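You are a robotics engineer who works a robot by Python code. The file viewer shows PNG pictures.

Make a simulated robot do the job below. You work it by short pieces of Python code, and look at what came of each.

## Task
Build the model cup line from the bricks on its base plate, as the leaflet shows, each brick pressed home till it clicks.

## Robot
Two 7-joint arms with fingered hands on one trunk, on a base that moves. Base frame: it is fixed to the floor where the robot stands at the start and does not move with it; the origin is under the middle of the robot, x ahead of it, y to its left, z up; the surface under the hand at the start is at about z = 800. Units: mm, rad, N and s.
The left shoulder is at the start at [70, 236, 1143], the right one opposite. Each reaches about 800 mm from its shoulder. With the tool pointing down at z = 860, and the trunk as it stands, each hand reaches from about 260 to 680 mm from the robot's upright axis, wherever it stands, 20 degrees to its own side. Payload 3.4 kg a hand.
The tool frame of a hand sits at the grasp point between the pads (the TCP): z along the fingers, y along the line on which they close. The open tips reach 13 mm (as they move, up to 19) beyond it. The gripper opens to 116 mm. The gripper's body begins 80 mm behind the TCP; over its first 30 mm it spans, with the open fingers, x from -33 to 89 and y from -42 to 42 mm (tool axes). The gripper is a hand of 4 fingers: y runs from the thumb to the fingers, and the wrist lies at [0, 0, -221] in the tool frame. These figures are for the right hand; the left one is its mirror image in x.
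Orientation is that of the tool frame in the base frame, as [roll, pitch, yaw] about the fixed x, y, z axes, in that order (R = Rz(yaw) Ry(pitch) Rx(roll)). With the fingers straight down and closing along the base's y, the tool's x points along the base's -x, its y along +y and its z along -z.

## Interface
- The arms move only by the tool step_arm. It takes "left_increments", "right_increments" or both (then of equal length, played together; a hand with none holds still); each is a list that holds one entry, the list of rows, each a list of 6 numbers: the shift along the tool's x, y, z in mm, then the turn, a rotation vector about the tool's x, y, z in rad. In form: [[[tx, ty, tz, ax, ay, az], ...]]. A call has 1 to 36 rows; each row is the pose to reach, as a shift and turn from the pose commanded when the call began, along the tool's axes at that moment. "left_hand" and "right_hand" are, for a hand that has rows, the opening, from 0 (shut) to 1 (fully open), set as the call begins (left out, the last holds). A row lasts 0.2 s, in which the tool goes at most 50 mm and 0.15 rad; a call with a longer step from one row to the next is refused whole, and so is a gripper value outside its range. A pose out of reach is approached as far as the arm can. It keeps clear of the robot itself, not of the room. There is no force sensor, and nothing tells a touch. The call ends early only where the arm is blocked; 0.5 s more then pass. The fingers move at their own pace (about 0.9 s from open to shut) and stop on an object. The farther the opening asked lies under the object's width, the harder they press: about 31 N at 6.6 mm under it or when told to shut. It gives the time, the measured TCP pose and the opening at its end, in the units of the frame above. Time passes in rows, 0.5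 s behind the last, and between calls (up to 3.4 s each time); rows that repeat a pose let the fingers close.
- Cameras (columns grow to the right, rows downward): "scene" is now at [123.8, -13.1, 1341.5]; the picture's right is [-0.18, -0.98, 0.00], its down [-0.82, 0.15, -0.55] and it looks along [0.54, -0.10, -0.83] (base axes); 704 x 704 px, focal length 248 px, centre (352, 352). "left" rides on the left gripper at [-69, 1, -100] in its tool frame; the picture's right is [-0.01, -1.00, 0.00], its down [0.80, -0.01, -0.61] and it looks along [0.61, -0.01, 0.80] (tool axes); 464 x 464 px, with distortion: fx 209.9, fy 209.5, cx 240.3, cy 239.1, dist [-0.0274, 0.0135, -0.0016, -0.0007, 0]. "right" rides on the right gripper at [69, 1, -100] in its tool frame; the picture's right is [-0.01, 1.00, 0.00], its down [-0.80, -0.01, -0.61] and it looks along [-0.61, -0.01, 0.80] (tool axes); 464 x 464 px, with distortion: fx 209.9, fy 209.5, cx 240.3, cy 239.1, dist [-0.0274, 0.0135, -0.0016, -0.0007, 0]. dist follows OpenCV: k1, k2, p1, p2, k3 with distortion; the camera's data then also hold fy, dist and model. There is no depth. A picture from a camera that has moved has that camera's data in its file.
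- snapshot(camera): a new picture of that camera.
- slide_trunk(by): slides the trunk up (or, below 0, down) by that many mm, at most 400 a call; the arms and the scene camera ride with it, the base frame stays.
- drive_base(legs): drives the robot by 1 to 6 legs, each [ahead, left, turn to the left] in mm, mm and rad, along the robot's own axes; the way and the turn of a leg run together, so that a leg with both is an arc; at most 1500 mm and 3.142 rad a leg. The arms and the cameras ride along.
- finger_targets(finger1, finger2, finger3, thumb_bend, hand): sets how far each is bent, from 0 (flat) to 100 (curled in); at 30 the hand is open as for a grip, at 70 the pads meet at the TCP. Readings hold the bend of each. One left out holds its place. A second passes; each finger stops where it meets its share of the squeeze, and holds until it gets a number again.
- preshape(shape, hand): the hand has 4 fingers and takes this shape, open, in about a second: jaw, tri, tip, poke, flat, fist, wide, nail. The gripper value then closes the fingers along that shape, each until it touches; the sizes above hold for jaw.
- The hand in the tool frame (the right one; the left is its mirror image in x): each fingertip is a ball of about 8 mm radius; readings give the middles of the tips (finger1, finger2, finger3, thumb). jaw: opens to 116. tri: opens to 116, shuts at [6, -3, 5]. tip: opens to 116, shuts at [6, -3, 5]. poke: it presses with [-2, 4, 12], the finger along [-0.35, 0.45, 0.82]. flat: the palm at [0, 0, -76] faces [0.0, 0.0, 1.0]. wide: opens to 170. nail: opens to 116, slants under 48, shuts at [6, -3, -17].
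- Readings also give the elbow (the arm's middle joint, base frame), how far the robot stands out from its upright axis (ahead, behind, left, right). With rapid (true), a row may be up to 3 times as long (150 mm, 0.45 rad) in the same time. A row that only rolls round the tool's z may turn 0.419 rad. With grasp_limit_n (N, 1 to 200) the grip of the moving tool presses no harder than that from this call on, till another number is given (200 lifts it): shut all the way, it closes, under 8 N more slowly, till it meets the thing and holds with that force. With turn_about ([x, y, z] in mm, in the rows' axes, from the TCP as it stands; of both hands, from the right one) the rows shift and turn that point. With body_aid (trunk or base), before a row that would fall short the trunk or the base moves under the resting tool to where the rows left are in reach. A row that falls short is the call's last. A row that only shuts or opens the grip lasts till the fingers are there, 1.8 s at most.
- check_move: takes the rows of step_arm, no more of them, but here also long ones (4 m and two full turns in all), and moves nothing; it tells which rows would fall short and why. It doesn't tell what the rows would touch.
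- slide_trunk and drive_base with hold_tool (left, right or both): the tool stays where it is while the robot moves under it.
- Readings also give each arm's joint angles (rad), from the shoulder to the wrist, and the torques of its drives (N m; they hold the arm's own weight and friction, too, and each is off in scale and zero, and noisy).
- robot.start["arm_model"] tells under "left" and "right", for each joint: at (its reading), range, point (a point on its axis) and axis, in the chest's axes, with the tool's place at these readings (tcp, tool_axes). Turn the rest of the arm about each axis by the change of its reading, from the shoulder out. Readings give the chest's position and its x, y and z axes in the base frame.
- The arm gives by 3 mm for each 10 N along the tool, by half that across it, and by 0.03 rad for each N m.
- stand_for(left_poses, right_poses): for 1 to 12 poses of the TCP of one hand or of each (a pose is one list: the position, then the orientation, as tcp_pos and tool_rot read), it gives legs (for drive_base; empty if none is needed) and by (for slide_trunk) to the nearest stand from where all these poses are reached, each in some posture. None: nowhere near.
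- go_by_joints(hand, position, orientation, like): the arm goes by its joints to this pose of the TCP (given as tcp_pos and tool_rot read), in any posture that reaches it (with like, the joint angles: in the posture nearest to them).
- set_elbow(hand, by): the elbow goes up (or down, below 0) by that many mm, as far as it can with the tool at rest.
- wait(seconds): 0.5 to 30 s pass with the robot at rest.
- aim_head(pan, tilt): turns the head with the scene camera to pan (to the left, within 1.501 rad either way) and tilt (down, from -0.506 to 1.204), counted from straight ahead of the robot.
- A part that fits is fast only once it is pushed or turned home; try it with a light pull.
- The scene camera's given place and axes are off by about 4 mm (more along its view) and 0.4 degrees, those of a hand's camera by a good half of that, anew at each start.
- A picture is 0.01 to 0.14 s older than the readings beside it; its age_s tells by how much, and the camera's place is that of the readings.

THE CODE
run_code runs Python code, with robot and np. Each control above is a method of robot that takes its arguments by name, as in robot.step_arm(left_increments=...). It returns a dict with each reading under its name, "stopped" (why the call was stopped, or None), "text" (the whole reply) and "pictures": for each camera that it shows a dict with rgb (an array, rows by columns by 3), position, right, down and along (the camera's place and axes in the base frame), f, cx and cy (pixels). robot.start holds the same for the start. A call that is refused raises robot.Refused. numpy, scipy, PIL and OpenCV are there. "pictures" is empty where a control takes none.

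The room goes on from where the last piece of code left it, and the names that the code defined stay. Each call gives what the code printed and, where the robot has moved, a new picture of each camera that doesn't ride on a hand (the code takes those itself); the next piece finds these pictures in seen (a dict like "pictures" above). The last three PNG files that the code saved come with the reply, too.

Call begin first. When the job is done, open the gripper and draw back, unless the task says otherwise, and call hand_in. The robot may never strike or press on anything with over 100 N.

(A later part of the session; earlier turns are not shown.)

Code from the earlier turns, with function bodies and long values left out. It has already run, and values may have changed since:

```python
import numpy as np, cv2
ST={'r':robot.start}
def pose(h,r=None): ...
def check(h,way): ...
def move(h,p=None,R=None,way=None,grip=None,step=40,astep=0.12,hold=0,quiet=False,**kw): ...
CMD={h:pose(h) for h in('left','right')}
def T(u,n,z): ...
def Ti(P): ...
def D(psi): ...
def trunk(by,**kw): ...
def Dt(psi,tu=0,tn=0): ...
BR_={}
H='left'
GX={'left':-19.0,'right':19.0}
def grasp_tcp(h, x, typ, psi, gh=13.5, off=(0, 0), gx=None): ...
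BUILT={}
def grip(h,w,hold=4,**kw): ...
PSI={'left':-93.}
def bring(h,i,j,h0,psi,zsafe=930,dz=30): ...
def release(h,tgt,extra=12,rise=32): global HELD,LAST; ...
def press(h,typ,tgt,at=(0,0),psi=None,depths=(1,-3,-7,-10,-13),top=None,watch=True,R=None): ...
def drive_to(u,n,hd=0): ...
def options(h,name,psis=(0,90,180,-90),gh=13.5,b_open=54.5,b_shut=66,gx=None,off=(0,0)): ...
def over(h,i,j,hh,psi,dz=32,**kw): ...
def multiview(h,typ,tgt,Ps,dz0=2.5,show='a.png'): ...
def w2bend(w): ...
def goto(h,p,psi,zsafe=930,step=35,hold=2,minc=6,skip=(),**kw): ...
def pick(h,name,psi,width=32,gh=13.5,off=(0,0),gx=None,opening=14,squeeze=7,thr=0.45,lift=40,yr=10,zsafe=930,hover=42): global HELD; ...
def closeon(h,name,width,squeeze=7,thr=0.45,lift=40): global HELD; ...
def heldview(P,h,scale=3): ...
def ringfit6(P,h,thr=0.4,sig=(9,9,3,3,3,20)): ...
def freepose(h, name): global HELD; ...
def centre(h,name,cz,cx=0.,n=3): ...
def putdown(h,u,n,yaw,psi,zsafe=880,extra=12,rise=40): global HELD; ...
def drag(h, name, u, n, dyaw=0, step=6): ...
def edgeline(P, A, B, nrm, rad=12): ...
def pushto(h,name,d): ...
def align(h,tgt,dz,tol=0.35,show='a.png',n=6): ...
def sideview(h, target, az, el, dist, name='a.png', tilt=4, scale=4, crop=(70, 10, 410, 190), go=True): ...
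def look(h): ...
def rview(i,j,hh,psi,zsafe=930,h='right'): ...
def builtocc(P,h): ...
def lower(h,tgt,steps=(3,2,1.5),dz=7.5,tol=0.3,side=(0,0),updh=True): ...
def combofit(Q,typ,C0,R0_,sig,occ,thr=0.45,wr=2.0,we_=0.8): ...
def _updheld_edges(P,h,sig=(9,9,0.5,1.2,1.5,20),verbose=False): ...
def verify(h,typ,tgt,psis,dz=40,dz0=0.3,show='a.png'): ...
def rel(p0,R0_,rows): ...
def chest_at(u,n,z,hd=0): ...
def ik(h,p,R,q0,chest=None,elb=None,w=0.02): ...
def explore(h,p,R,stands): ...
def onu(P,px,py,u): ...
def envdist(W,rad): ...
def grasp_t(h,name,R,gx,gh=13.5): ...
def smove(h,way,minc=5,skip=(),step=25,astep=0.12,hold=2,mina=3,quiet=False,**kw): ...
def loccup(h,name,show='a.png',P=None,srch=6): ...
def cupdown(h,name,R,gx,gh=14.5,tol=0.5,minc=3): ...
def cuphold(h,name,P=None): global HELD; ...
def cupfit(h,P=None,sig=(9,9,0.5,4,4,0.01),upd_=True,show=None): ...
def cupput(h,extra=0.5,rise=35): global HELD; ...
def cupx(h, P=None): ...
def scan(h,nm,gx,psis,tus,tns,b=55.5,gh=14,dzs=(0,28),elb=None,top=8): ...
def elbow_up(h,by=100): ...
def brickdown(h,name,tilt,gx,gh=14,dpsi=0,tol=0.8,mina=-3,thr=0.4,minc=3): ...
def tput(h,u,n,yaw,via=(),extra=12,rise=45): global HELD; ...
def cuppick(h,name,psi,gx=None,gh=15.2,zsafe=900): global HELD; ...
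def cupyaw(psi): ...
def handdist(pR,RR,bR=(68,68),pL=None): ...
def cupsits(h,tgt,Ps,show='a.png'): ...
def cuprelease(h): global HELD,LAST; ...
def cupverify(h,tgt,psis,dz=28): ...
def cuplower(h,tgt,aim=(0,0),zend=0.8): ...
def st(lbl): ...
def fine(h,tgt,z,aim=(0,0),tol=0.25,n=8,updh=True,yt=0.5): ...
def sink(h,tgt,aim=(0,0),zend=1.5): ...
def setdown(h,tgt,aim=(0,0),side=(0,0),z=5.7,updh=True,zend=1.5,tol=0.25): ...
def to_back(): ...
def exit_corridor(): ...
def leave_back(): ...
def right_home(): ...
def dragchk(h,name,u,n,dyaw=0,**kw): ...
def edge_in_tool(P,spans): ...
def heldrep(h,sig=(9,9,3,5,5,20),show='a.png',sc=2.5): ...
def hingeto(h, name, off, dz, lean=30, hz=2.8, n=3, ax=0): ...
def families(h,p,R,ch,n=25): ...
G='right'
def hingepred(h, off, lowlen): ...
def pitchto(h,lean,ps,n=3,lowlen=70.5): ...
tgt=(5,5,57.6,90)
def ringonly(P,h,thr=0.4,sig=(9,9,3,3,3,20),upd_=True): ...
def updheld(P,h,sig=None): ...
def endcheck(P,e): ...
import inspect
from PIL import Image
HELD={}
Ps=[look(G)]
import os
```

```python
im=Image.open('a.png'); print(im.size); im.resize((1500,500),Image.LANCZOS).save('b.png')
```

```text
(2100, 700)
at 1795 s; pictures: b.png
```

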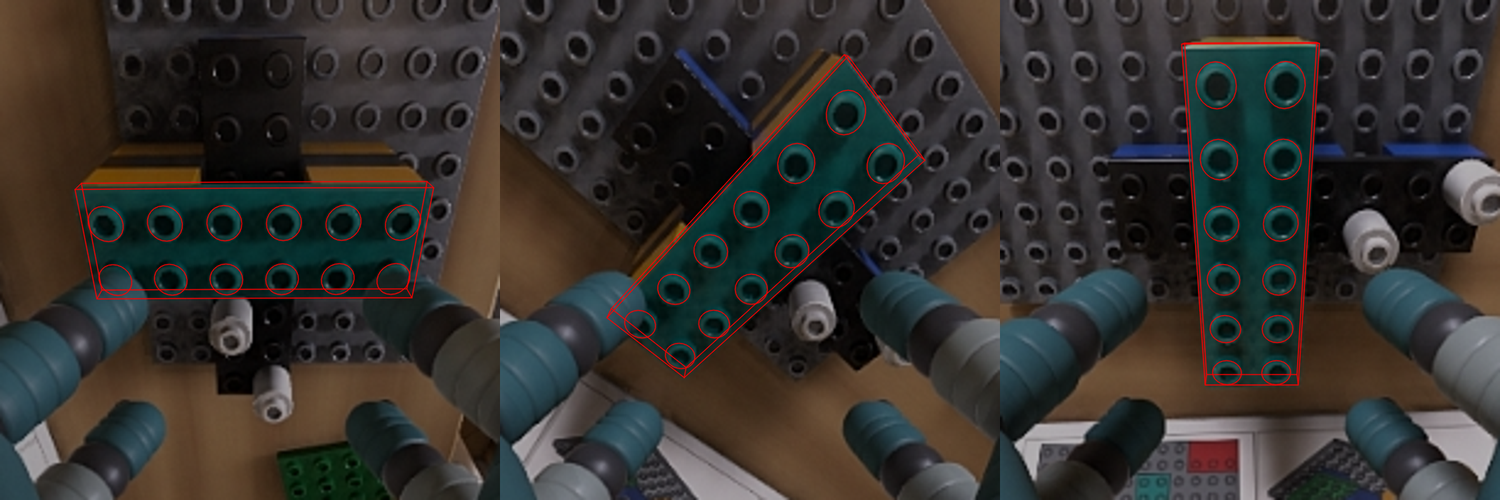

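```python
BUILT['teal']=('62',5,5,57.6,90); BR_.pop('teal',None)
src=inspect.getsource(multiview).replace("Image.fromarray(np.hstack(ims)).save(show)","im=Image.fromarray(np.hstack(ims)); (im if im.size[0]<=1500 else im.resize((1500,int(700*1500/im.size[0])),Image.LANCZOS)).save(show)")
open('mv_patch.py','w').write(src); exec(compile(src,'mv_patch.py','exec'))
smove('right',[(T(130,370,990),D(0)),(T(230,360,1060),D(0))],step=40,hold=0)
trunk(1250-ST['r']['chest position'][2])
print(BR_); options(H,'orange'); print(PSI)
```

```text
right at [ 229.7  359.5 1058. ] hand path (31.2, 'teal') arm path (213.8, 'leaflet') arm now (288.2, 'leaflet') elbow [ 421.  124. 1276.]
chest [67.9, 72.0, 1250.9] None
{'green': ('34', array([-55.513, 304.272, 815.478,   8.634])), 'y1': ('22', array([-151.84 ,  291.663,  824.7  ,   -3.881])), 'y2': ('22', array([-204.855,  396.694,  824.7  ,   37.872])), 'y3': ('22', array([-292.911,  435.294,  824.7  ,   -6.968])), 'b1': ('22', array([-314.219,  365.115,  824.7  ,   12.553])), 'b2': ('22', array([-389.708,  336.586,  824.7  ,  -29.243])), 'orange': ('22', array([-406.192,  394.982,  822.377,   18.145])), 'k1': ('22', array([-326.536,  505.558,  824.7  ,   -1.124])), 'white': ('32', array([-349.051,  336.814,  824.7  ,  -90.08 ])), 'b3': ('22', array([-311.569,  685.66 ,  824.7  ,   12.766])), 'red': ('slope', array([-265.956,  297.95 ,  824.38 ,   21.606])), 'kplate': ('82', array([-430.599,  620.386,  811.9  ,   -3.27 ])), 'c1': ('cup', array([-208.034,  382.285,  824.7  ,    0.   ])), 'c2': ('cup', array([-207.514,  378.702,  824.7  ,    0.   ])), 'c3': ('cup', array([-23.919, 685.97 , 824.7  ,   0.   ])), 'k2': ('22', array([-214.164,  389.111,  824.7  ,   -1.102])), 'b4': ('22', array([150.175, 701.342, 824.7  ,  -5.44 ])), 'y4': ('22',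 array([-159.163,  294.62 ,  824.7  ,   -2.364]))}
0 18 [(-0.4, 'white'), (82.4, 'red'), (177.2, 'leaflet')] [(0.4, 'white')]
90 108 [(2.3, 'white'), (76.8, 'red'), (181.5, 'leaflet')] [(12.5, 'white')]
180 198 [(37.1, 'white'), (113.7, 'red'), (177.2, 'leaflet')] [(36.5, 'white')]
-90 -72 [(20.8, 'white'), (99.2, 'red'), (172.7, 'leaflet')] [(22.4, 'white')]
{'left': np.float64(90.0), 'right': np.float64(0.0)}
at 1799 s; pictures: scene
```

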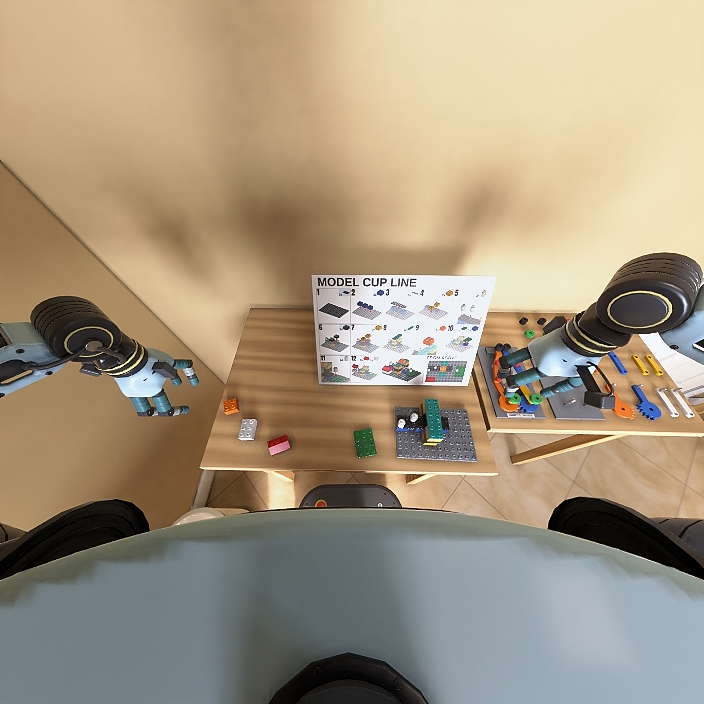

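```python
typ,x=BR_['orange']
for psi in (180,90,-90):
    p,R=grasp_tcp(H,x,typ,psi,13.5,(0,0),None)
    a=psi+x[3]
    way=[(np.r_[p[:2],920],D(90+(a-90)*t)) for t in (0.33,0.66,1)]+[(p,R)]
    print(psi,check(H,way)[:300])
```

```text
180 every row is in reach
left fingertips at the last pose, as now bent (base frame): [[508.0, 219.0, 810.0], [546.0, 218.0, 810.0], [547.0, 278.0, 810.0], [509.0, 279.0, 810.0]]
90 every row is in reach
left fingertips at the last pose, as now bent (base frame): [[479.0, 250.0, 810.0], [478.0, 212.0, 810.0], [538.0, 211.0, 810.0], [539.0, 249.0, 810.0]]
-90 every row is in reach
left fingertips at the last pose, as now bent (base frame): [[539.0, 249.0, 810.0], [540.0, 287.0, 810.0], [480.0, 288.0, 810.0], [479.0, 250.0, 810.0]]
at 1799 s; pictures: scene
```

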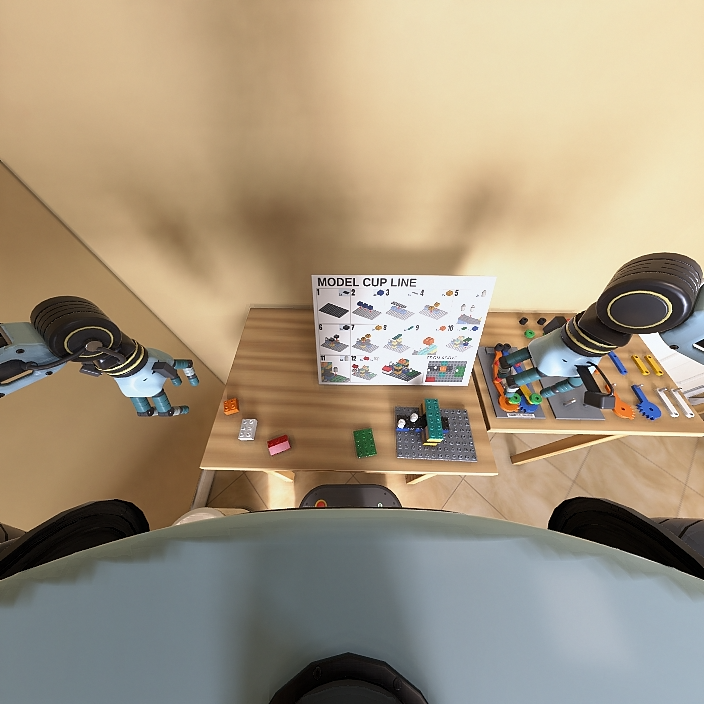

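```python
pick(H,'orange',180,32,zsafe=920)
```

```text
left at [527.6 248.7 859.2] err [ 0.  -0.5 -2.3] rot err [ 0.003 -0.001  0.   ] w 45.1
orange [-405.48   396.121  824.7     17.923] rings 4 rms 0.09
orange [-405.613  397.089  824.7     17.729] rings 4 rms 0.17
  off [ 1.649 -0.453  1.3  ] -0.43
orange [-406.867  394.998  824.7     18.048] rings 4 rms 0.09
  off [-0.892 -0.362 -1.2  ] 0.4
orange [-406.129  396.455  824.7     17.934] rings 4 rms 0.14
  off [0.846 0.11  0.5  ] 0.29
orange [-405.941  395.648  824.7     17.863] rings 4 rms 0.12
  off [-0.09  -0.233 -0.3  ] -0.3
grip 34 -> 33.8 [[-18.3, 25.0, 5.1], [19.1, 24.4, 5.2], [18.6, -24.8, 4.0], [-19.4, -24.8, 4.6]] z 819.2
grip 25 -> 25.1 [[-18.7, 22.0, 5.7], [19.0, 18.2, 4.0], [18.7, -17.7, 3.3], [-18.6, -21.4, 5.1]] z 819.5
orange [-404.876  395.905  824.7     18.015] rings 4 rms 0.11
  held [-18.1    0.76  18.87] x [ 0.   1.  -0.3  1.7 -0.1 -0.3 -0.3] rms 0.38 4
in hand [-18.099   0.759  18.875]
lifted [-18.275   0.804  18.877]
at 1814 s; pictures: scene, a.png, b.png
```

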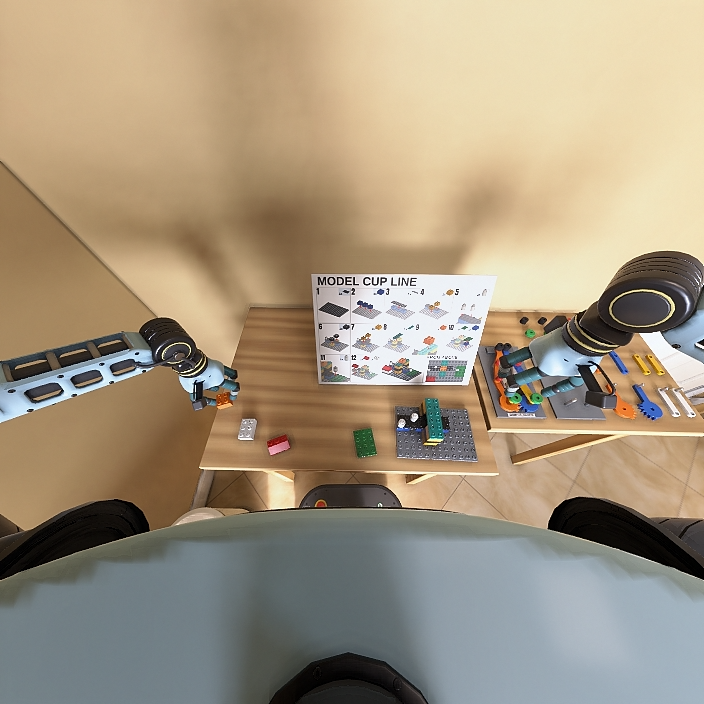

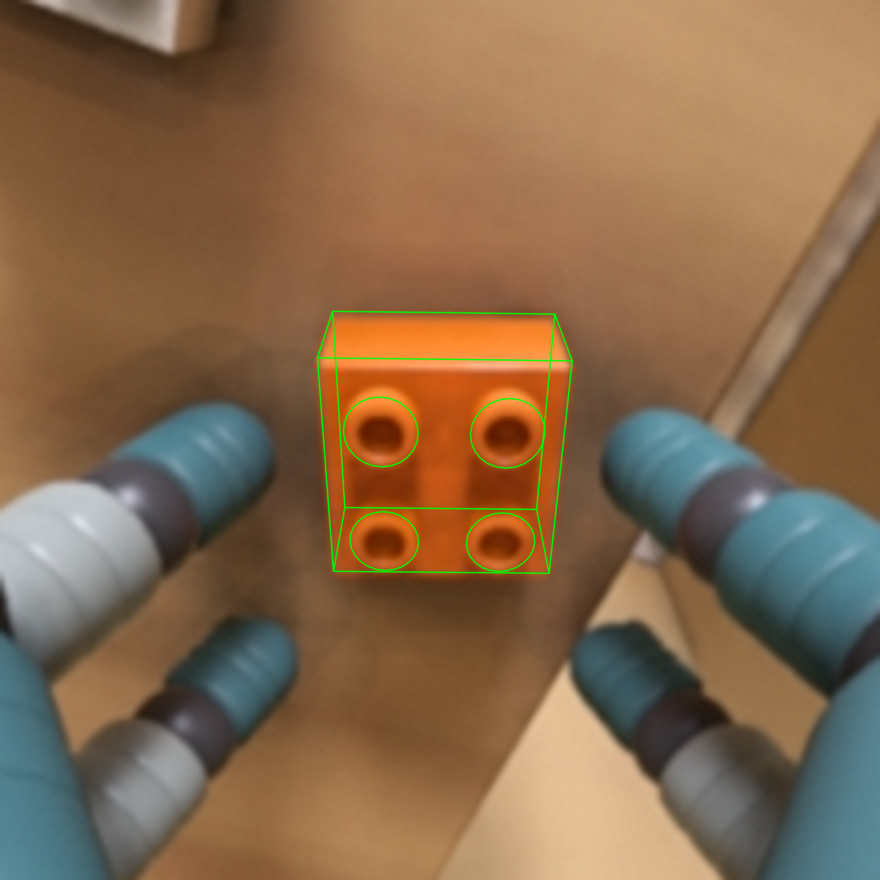

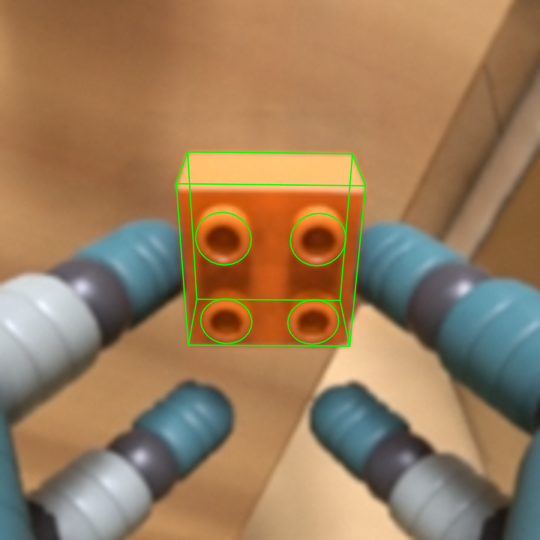

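```python
goto(H,T(-330,380,950),170,950,quiet=True)
drive_to(22,5)
tgt=bring(H,5,5,64,180,zsafe=950,dz=28)
```

```text
robot u,n [22.  1.] heading 0.1 None
   chest [22.2  3.9  0.1]
(5, 5, 64, 0) clearance [(1.4, 'teal'), (7.8, 'y4'), (17.7, 'y3')]
left at [ 306.2 -222.4  918.3] err [-0.8  0.2  0. ] rot err [-0.003 -0.001  0.001] w 24.9
  held [-17.84   1.01  19.13] x [ 0.3  0.7 -0.6  1.9  0.   0.2 -0.2] rms 0.44 4
  plate [122.4 329.3 806.5] -3.14 studs 60 / 65 rms 0.25
  brick-target [-0.42 -0.6  28.57] rot [ 2.1 -0.2  0.5] lag z 0.0
at 1824 s; pictures: scene, a.png
```

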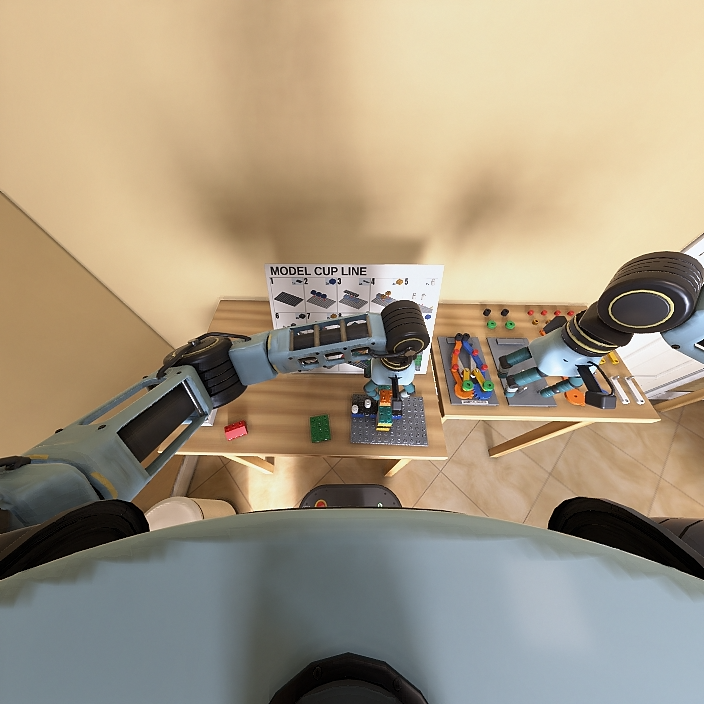

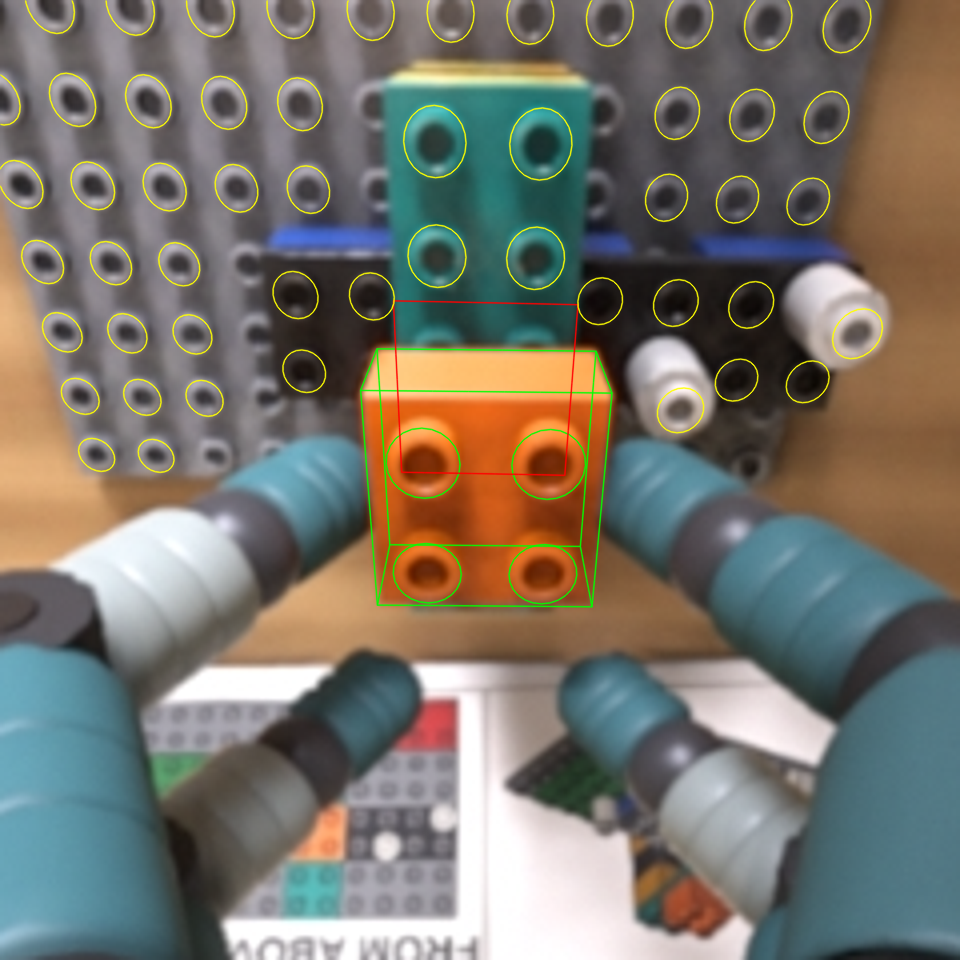

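```python
e=setdown(H,tgt); print(e)
```

```text
held [-17.77   0.98  19.16] x [-0.   0.5 -0.6  2.1  0.1  0.  -0.2] rms 0.43 4
  brick-target [-0.44 -0.52 28.55] rot [ 2.3 -0.2  0.5] lag z 0.0
  brick-target [-1.05 -0.21 11.27] rot [ 1.9 -0.  -0.3] lag z 1.2
  brick-target [-0.03 -0.01  9.71] rot [ 2.   0.8 -0.1] lag z 2.4
  brick-target [-0.08 -0.09  8.95] rot [ 1.7  0.3 -0.2] lag z 1.1
  brick-target [-0.11 -0.04  8.95] rot [ 1.8  0.3 -0.2] lag z 1.1
  brick-target [ 0.07 -0.1   6.57] rot [ 1.8  0.4 -0.1] lag z 1.5
  brick-target [-0.03 -0.29  5.99] rot [ 1.8 -0.1 -0.1] lag z 2.5
  brick-target [-0.03 -0.29  5.98] rot [ 1.8 -0.1 -0.1] lag z 2.5
  brick-target [-0.06  0.65  4.44] rot [ 1.8 -0.1 -0.1] lag z 1.2
  brick-target [-0.17 -0.03  4.08] rot [ 1.8 -0.1 -0.1] lag z 2.6
  brick-target [-0.3   0.04  3.02] rot [ 1.7 -0.1 -0.1] lag z 1.7
  brick-target [0.1  0.11 2.12] rot [ 1.7 -0.1 -0.1] lag z 3.3
  brick-target [-0.12  0.08  1.42] rot [ 1.7 -0.1 -0.1] lag z 2.1
[-0.115  0.08   1.423]
at 1841 s; pictures: scene, a.png
```

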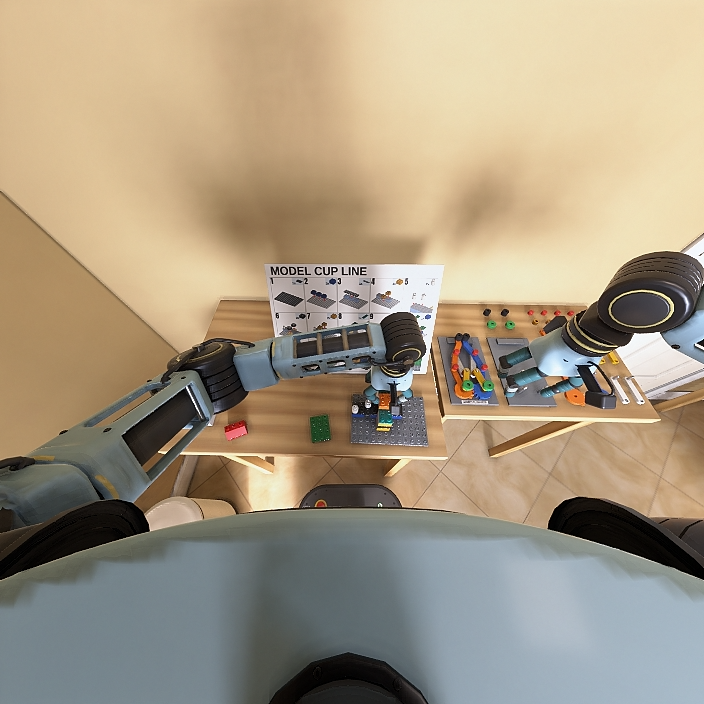

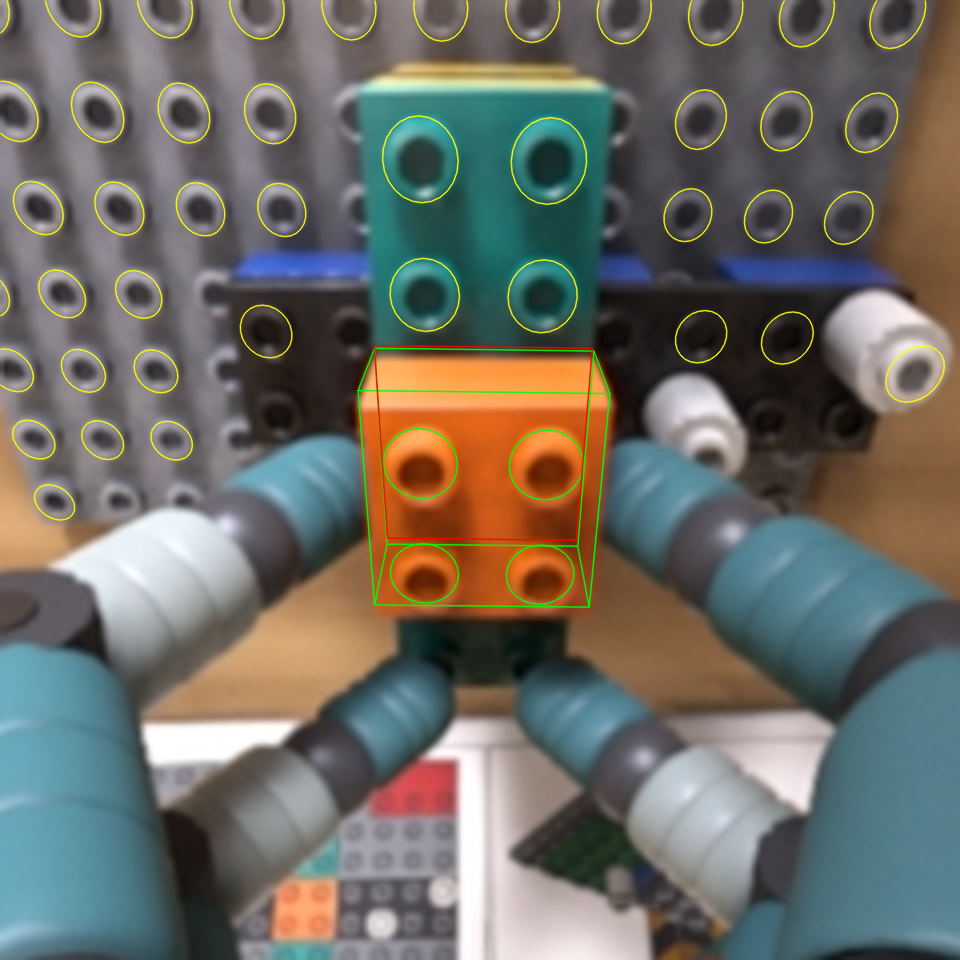

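```python
e,x,P1=release(H,tgt,rise=38)
over(H,5,5,83.2,135,dz=36,hold=3); P2=look(H)
over(H,5,5,83.2,90,dz=36,hold=3); P3=look(H)
print(multiview(H,'22',tgt,[P1,P2,P3],2.8,'a.png'))
```

```text
grip 44 -> 43.3 [[-19.5, 30.2, 4.6], [19.0, 29.4, 3.8], [19.3, -29.9, 5.2], [-18.4, -30.2, 4.9]] z 891.3
  sits [-0.27  0.75  1.96] rot [-0.6 -0.5  0. ] rms 0.18 56 ring heights [1.3, 2.4, 1.7, 2.5] studs 59
  views 3 edges [-0.02  0.6   3.05] rot [ 3.1 -1.3  0.2] rms 0.31 | rings [-0.49 -0.67  3.45] [3.1, 3.2, 3.8, 3.7]
(array([-0.022,  0.603,  3.048]), array([ 3.104, -1.33 ,  0.207]))
at 1849 s; pictures: scene, b.png, a.png
```

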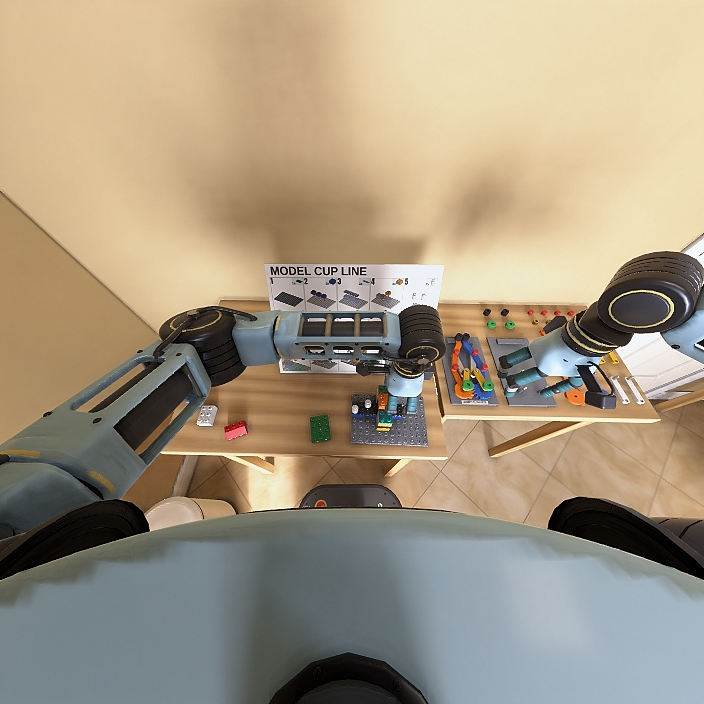

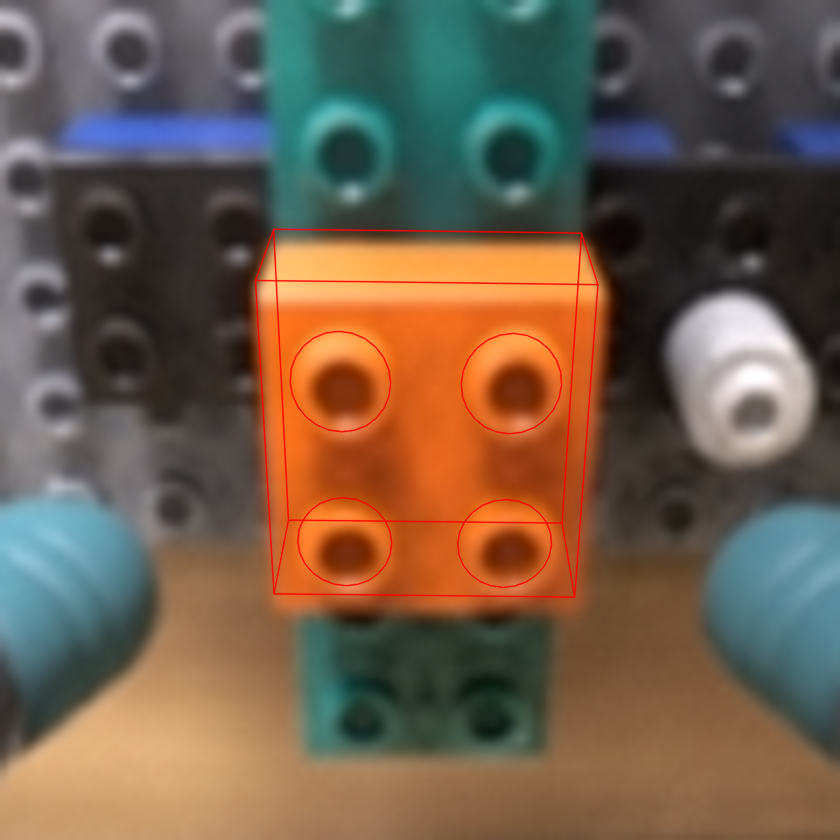

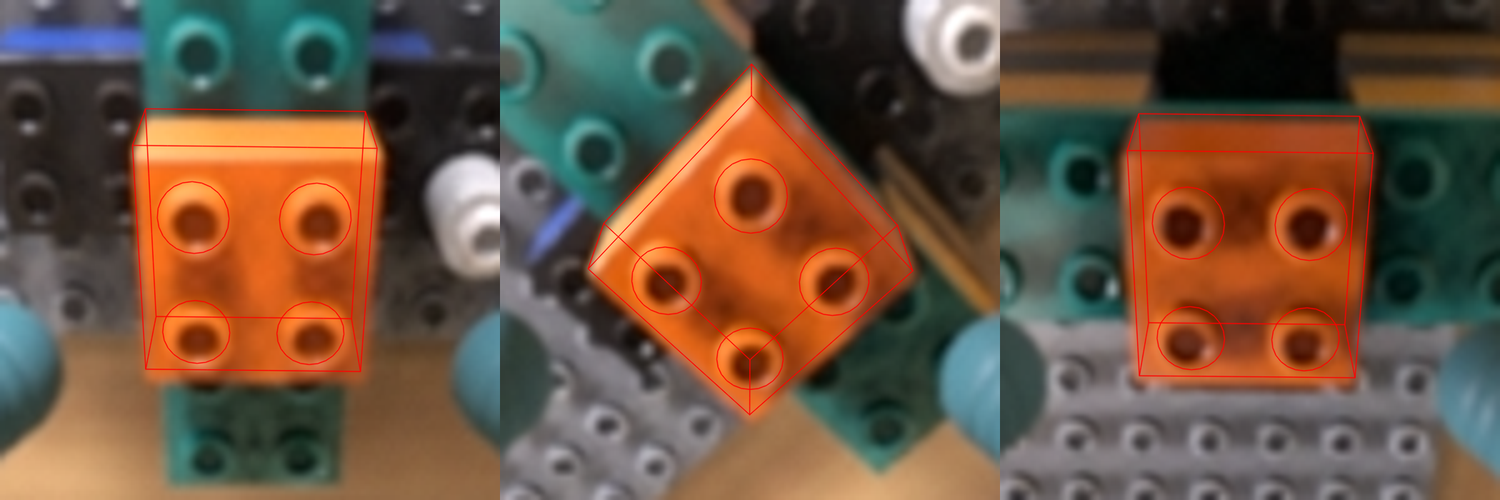

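```python
press(H,'22',tgt,psi=90,depths=(3,1,-1,-3),watch=False)
grip(H,50)
print(verify(H,'22',tgt,(90,135,180),dz=36,dz0=2))
```

```text
press 3 z-z0 4.0 [10.34, -2.55, 6.25, 2.97] [0.3 0.4]
 press 1 z-z0 2.7 [9.78, -3.11, 5.44, 2.98] [ 0.8 -0.6]
 press -1 z-z0 2.2 [8.47, -2.56, 3.85, 2.77] [ 1.2 -0.6]
 press -3 z-z0 1.3 [8.01, -2.03, 3.02, 2.29] [1.2 0.8]
grip 50 -> 49.5 [[-18.7, 33.1, 4.5], [19.0, 33.0, 4.6], [19.0, -32.7, 4.2], [-19.2, -33.1, 5.0]] z 924.9
  views 3 edges [-0.03  0.65  2.4 ] rot [4.4 1.8 0.3] rms 0.44 | rings [ 0.68 -1.27  2.99] [2.7, 3.5, 2.8, 3.0]
(array([-0.034,  0.648,  2.402]), array([4.382, 1.83 , 0.314]))
at 1864 s; pictures: scene, a.png
```

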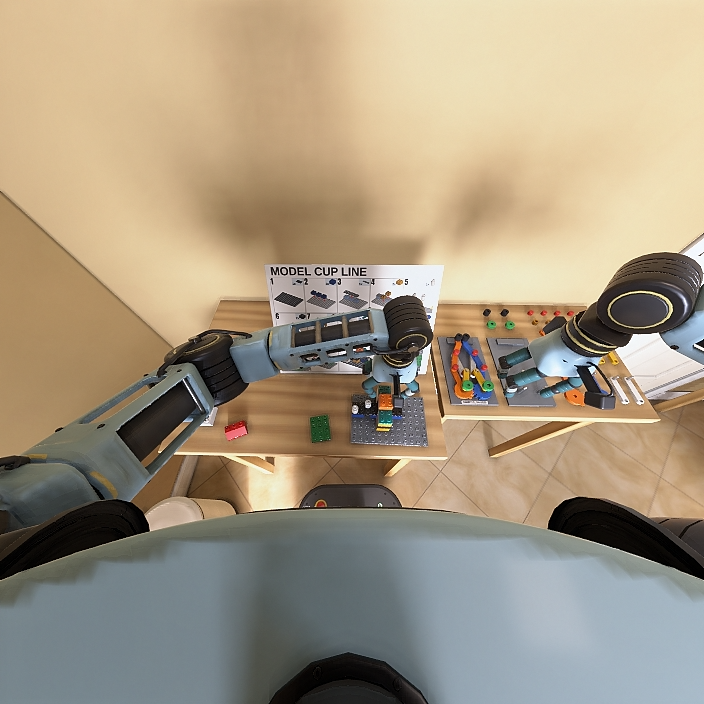

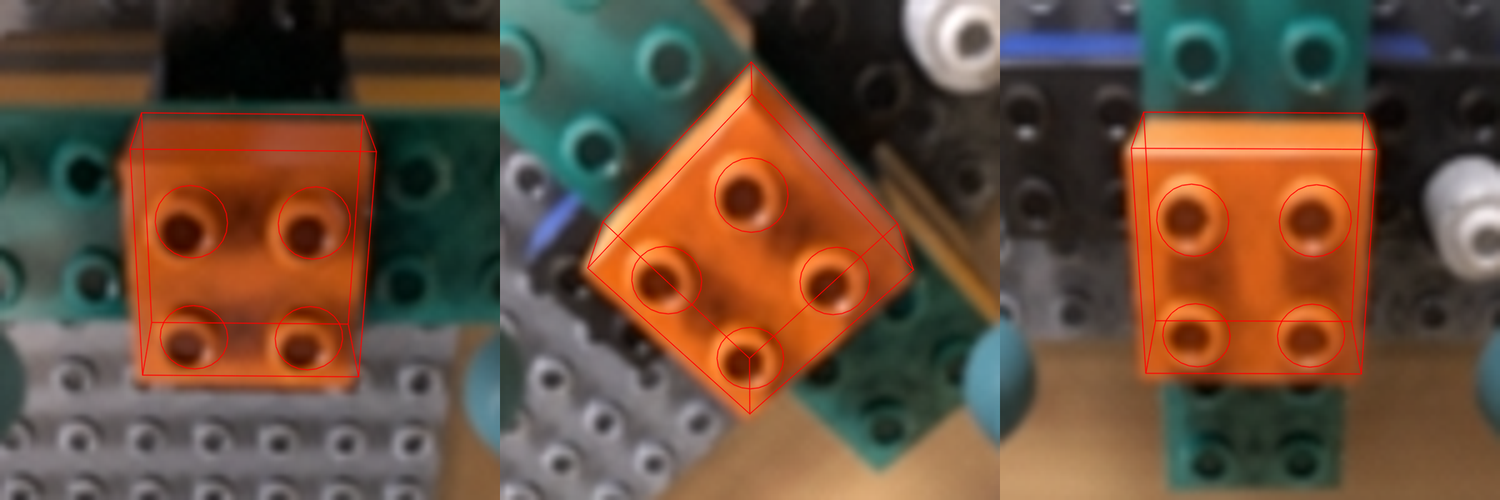

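```python
press(H,'22',tgt,at=(0,0.08),psi=90,depths=(1,-3,-7,-10,-13),watch=False)
grip(H,50)
print(verify(H,'22',tgt,(90,135,180),dz=36,dz0=0.5))
```

```text
press 1 z-z0 2.9 [10.61, -3.01, 5.61, 3.03] [-0.6 -1.6]
 press -3 z-z0 2.1 [8.57, -2.52, 3.98, 2.14] [-1.3 -1.3]
 press -7 z-z0 0.2 [5.43, -2.43, 1.5, 2.05] [-0.3  0.8]
 press -10 z-z0 -0.5 [3.65, -2.28, -0.76, 1.81] [-1.2  0.6]
 press -13 z-z0 -0.7 [2.32, -1.95, -1.82, 1.28] [-1.2  0.6]
grip 50 -> 49.1 [[-18.9, 32.7, 5.3], [18.8, 33.5, 5.1], [19.1, -33.1, 5.0], [-17.9, -33.1, 4.9]] z 925.4
  views 3 edges [-0.04  0.7  -0.43] rot [ 2.4 -0.   0.1] rms 0.38 | rings [-0.13 -0.29  0.24] [0.2, 0.1, 0.3, 0.3]
(array([-0.04 ,  0.698, -0.431]), array([ 2.445, -0.028,  0.099]))
at 1884 s; pictures: scene, a.png
```

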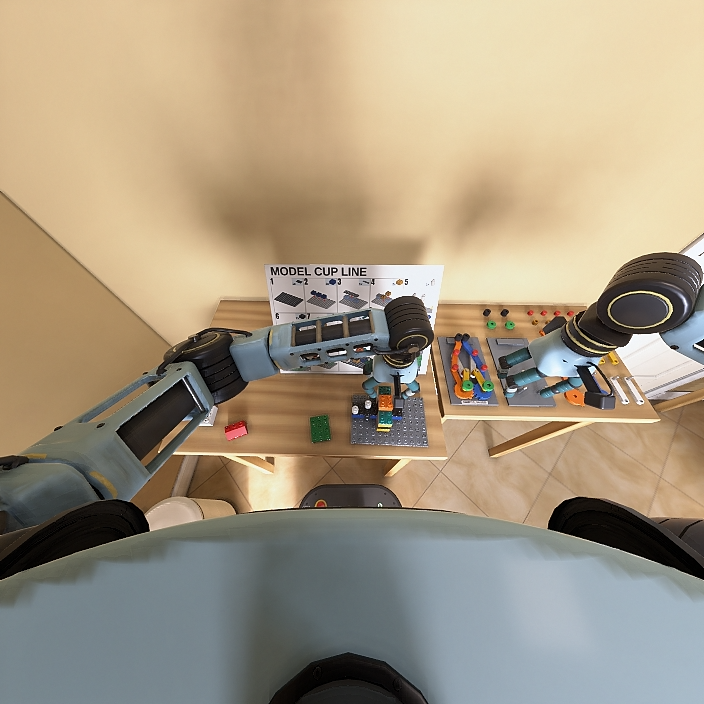

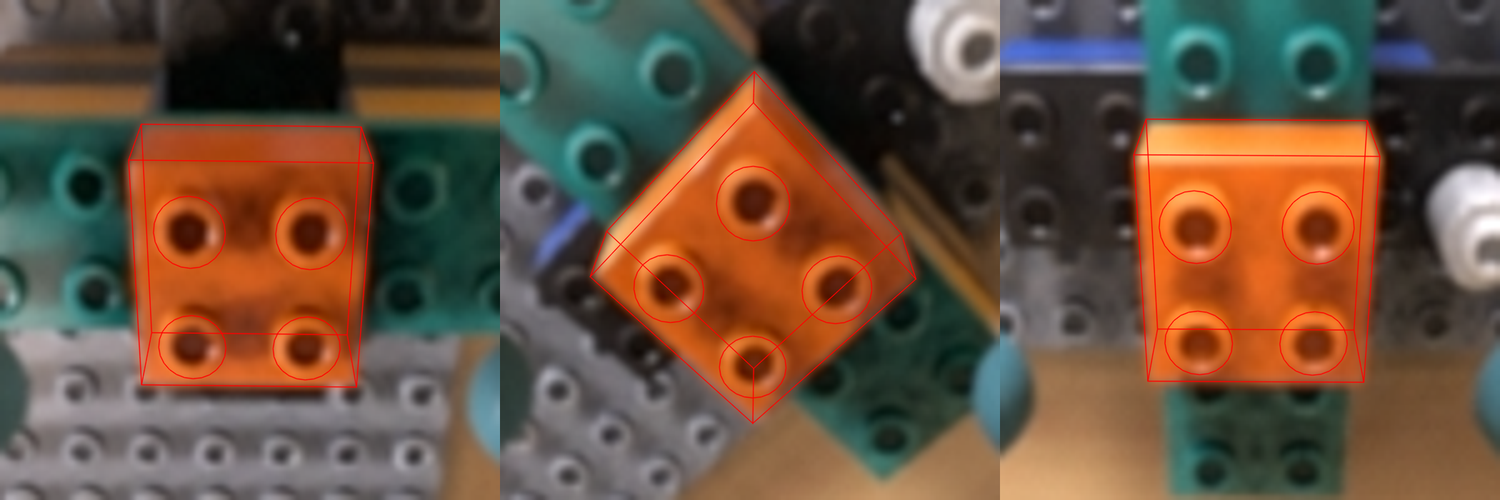

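```python
BUILT['orange']=('22',5,5,64,0)
Ps=[]
for ps in (180,90,20):
    over(H,5,5,83.2,ps,dz=50,hold=3); Ps.append(look(H))
print(multiview(H,'62',(5,5,57.6,90),Ps,0.3,'a.png'))
print(multiview(H,'22',(5,5,64,0),Ps,0.3,'b.png'))
```

```text
views 3 edges [ 0.41  0.25 -0.15] rot [-0.1 -6.5  0.3] rms 0.76 | rings [-0.1   0.05  0.7 ] [0.9, 1.0, 1.2, 1.1, 0.2, -0.2, 0.7, 0.7]
(array([ 0.407,  0.252, -0.15 ]), array([-0.114, -6.451,  0.265]))
  views 3 edges [ 0.07 -0.02  0.42] rot [-0.4 -0.8  0. ] rms 0.51 | rings [-0.01 -0.07 -0.06] [-0.1, -0.0, 0.1, -0.1]
(array([ 0.075, -0.022,  0.424]), array([-0.351, -0.785,  0.017]))
at 1891 s; pictures: scene, a.png, b.png
```

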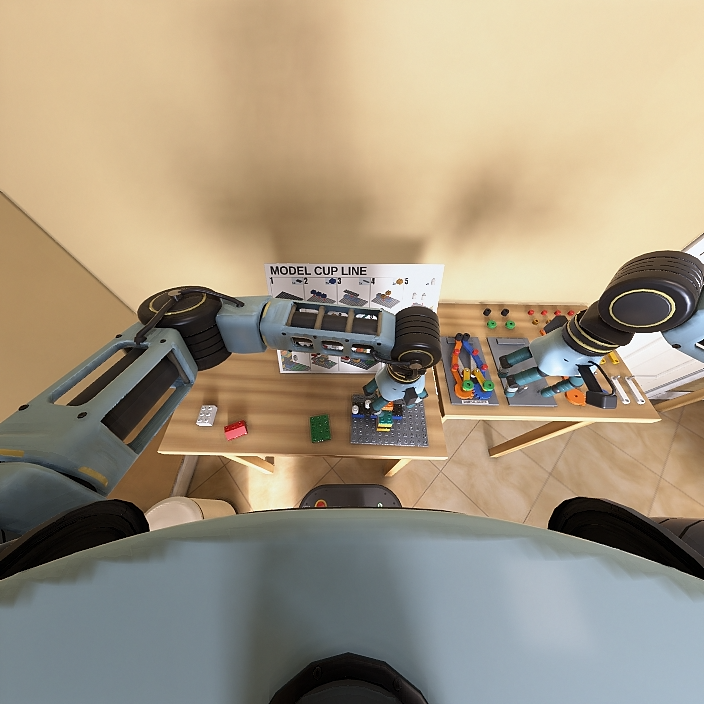

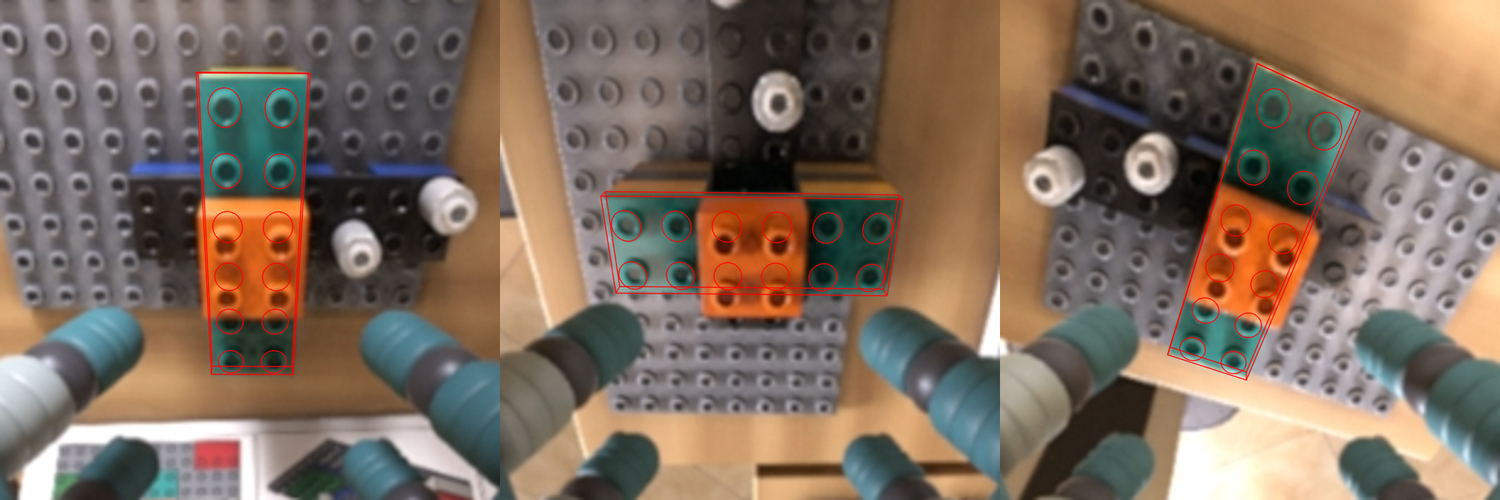

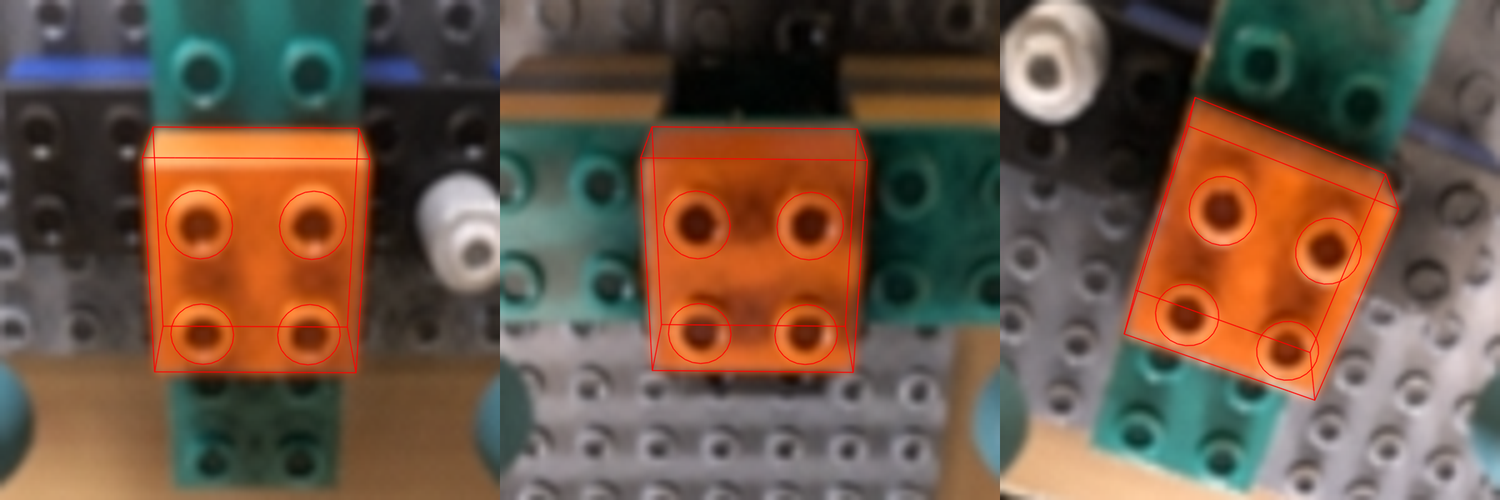

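```python
goto(H,T(-300,360,1000),90,1000,grip=44/116,quiet=True)
```

```text
at 1895 s; pictures: scene
```

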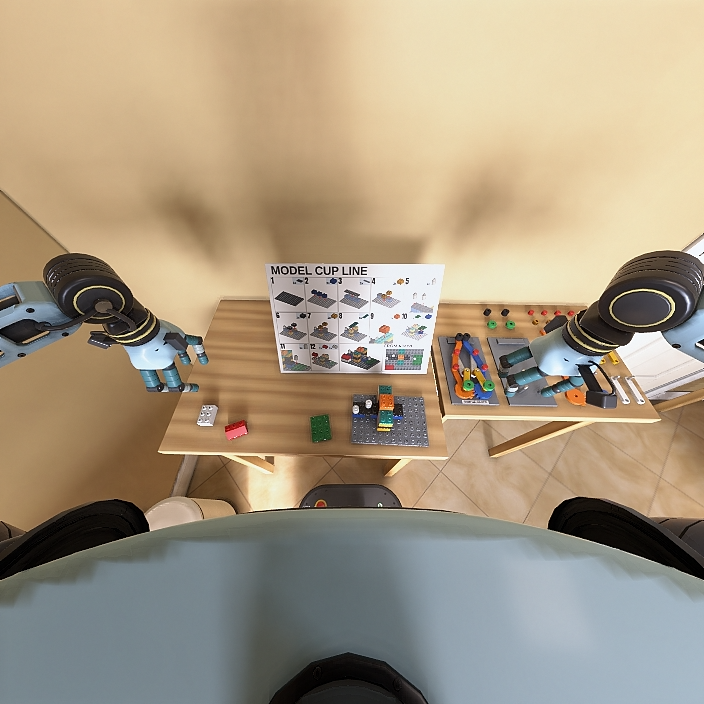

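```python
trunk(1345-ST['r']['chest position'][2]); drive_to(-97,45)
print(Ti(pose(G)[0]),Ti(pose(H)[0]))
smove('right',[(T(230,360,1160),D(0))],step=40,hold=0)
smove('left',[(T(-430,350,1100),D(90))],step=40,hold=0)
print(ST['r']['stands out'], ST['r']['chest position'], Ti(ST['r']['left_elbow']),Ti(ST['r']['right_elbow']))
```

```text
chest [-2.9, -21.9, 1347.1] None
robot u,n [-96.  42.] heading 0.1 None
   chest [-98.   46.6   0.1]
[ 222.627  365.251 1129.3  ] [-418.531  400.361 1097.8  ]
right at [ 230.8  360.8 1159.4] hand path (221.9, 'leaflet') arm path (338.5, 'wall') arm now (341.1, 'wall') elbow [ 413.  118. 1351.]
left at [-430.2  348.8 1099.9] hand path (262.9, 'white') arm path (340.0, 'wall') arm now (367.6, 'wall') elbow [-606.  100. 1360.]
[369.0, 263.0, 577.0, 576.0] [74.7, 76.9, 1346.9] [-606.265  100.346 1360.5  ] [ 412.707  117.55  1350.7  ]
at 1902 s; pictures: scene
```

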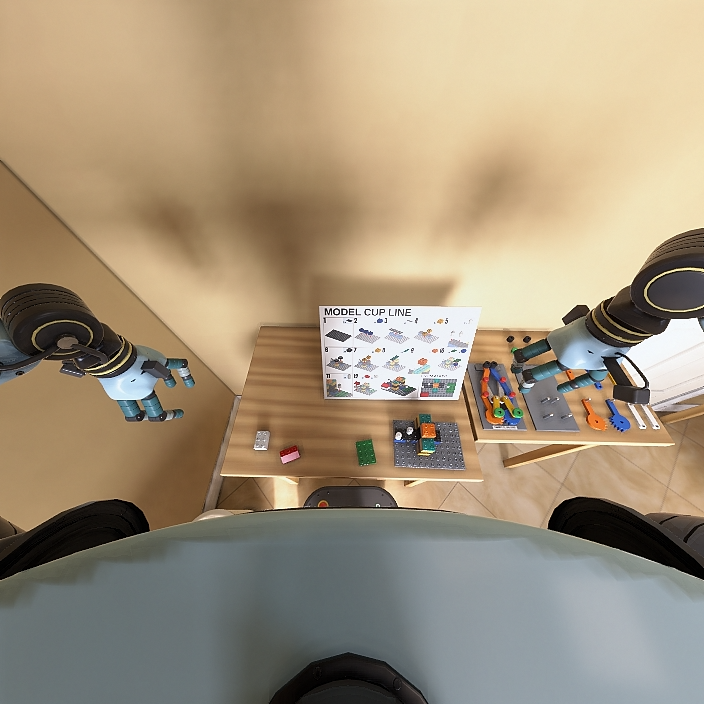

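```python
drive_to(-95,266)
print(Ti(pose(G)[0]),Ti(pose(H)[0]), ST['r']['chest position'])
smove('left',[(T(-330,640,1000),Dt(90,0,-20)),(T(-285,668,930),Dt(90,0,-45))],grip=0.62)
P=look(H); Image.fromarray(P['rgb']).resize((928,928),Image.BICUBIC).save('a.png')
```

```text
robot u,n [-96. 263.] heading 0.0 None
   chest [-95.4 272.6   0. ]
[ 232.687  582.383 1158.9  ] [-427.838  573.306 1100.3  ] [288.8, -1.8, 1347.0]
left at [-284.9  666.4  930.6] hand path (20.6, 'wall') arm path (57.3, 'wall') arm now (59.4, 'wall') elbow [-565.  435. 1244.]
at 1907 s; pictures: scene, a.png
```

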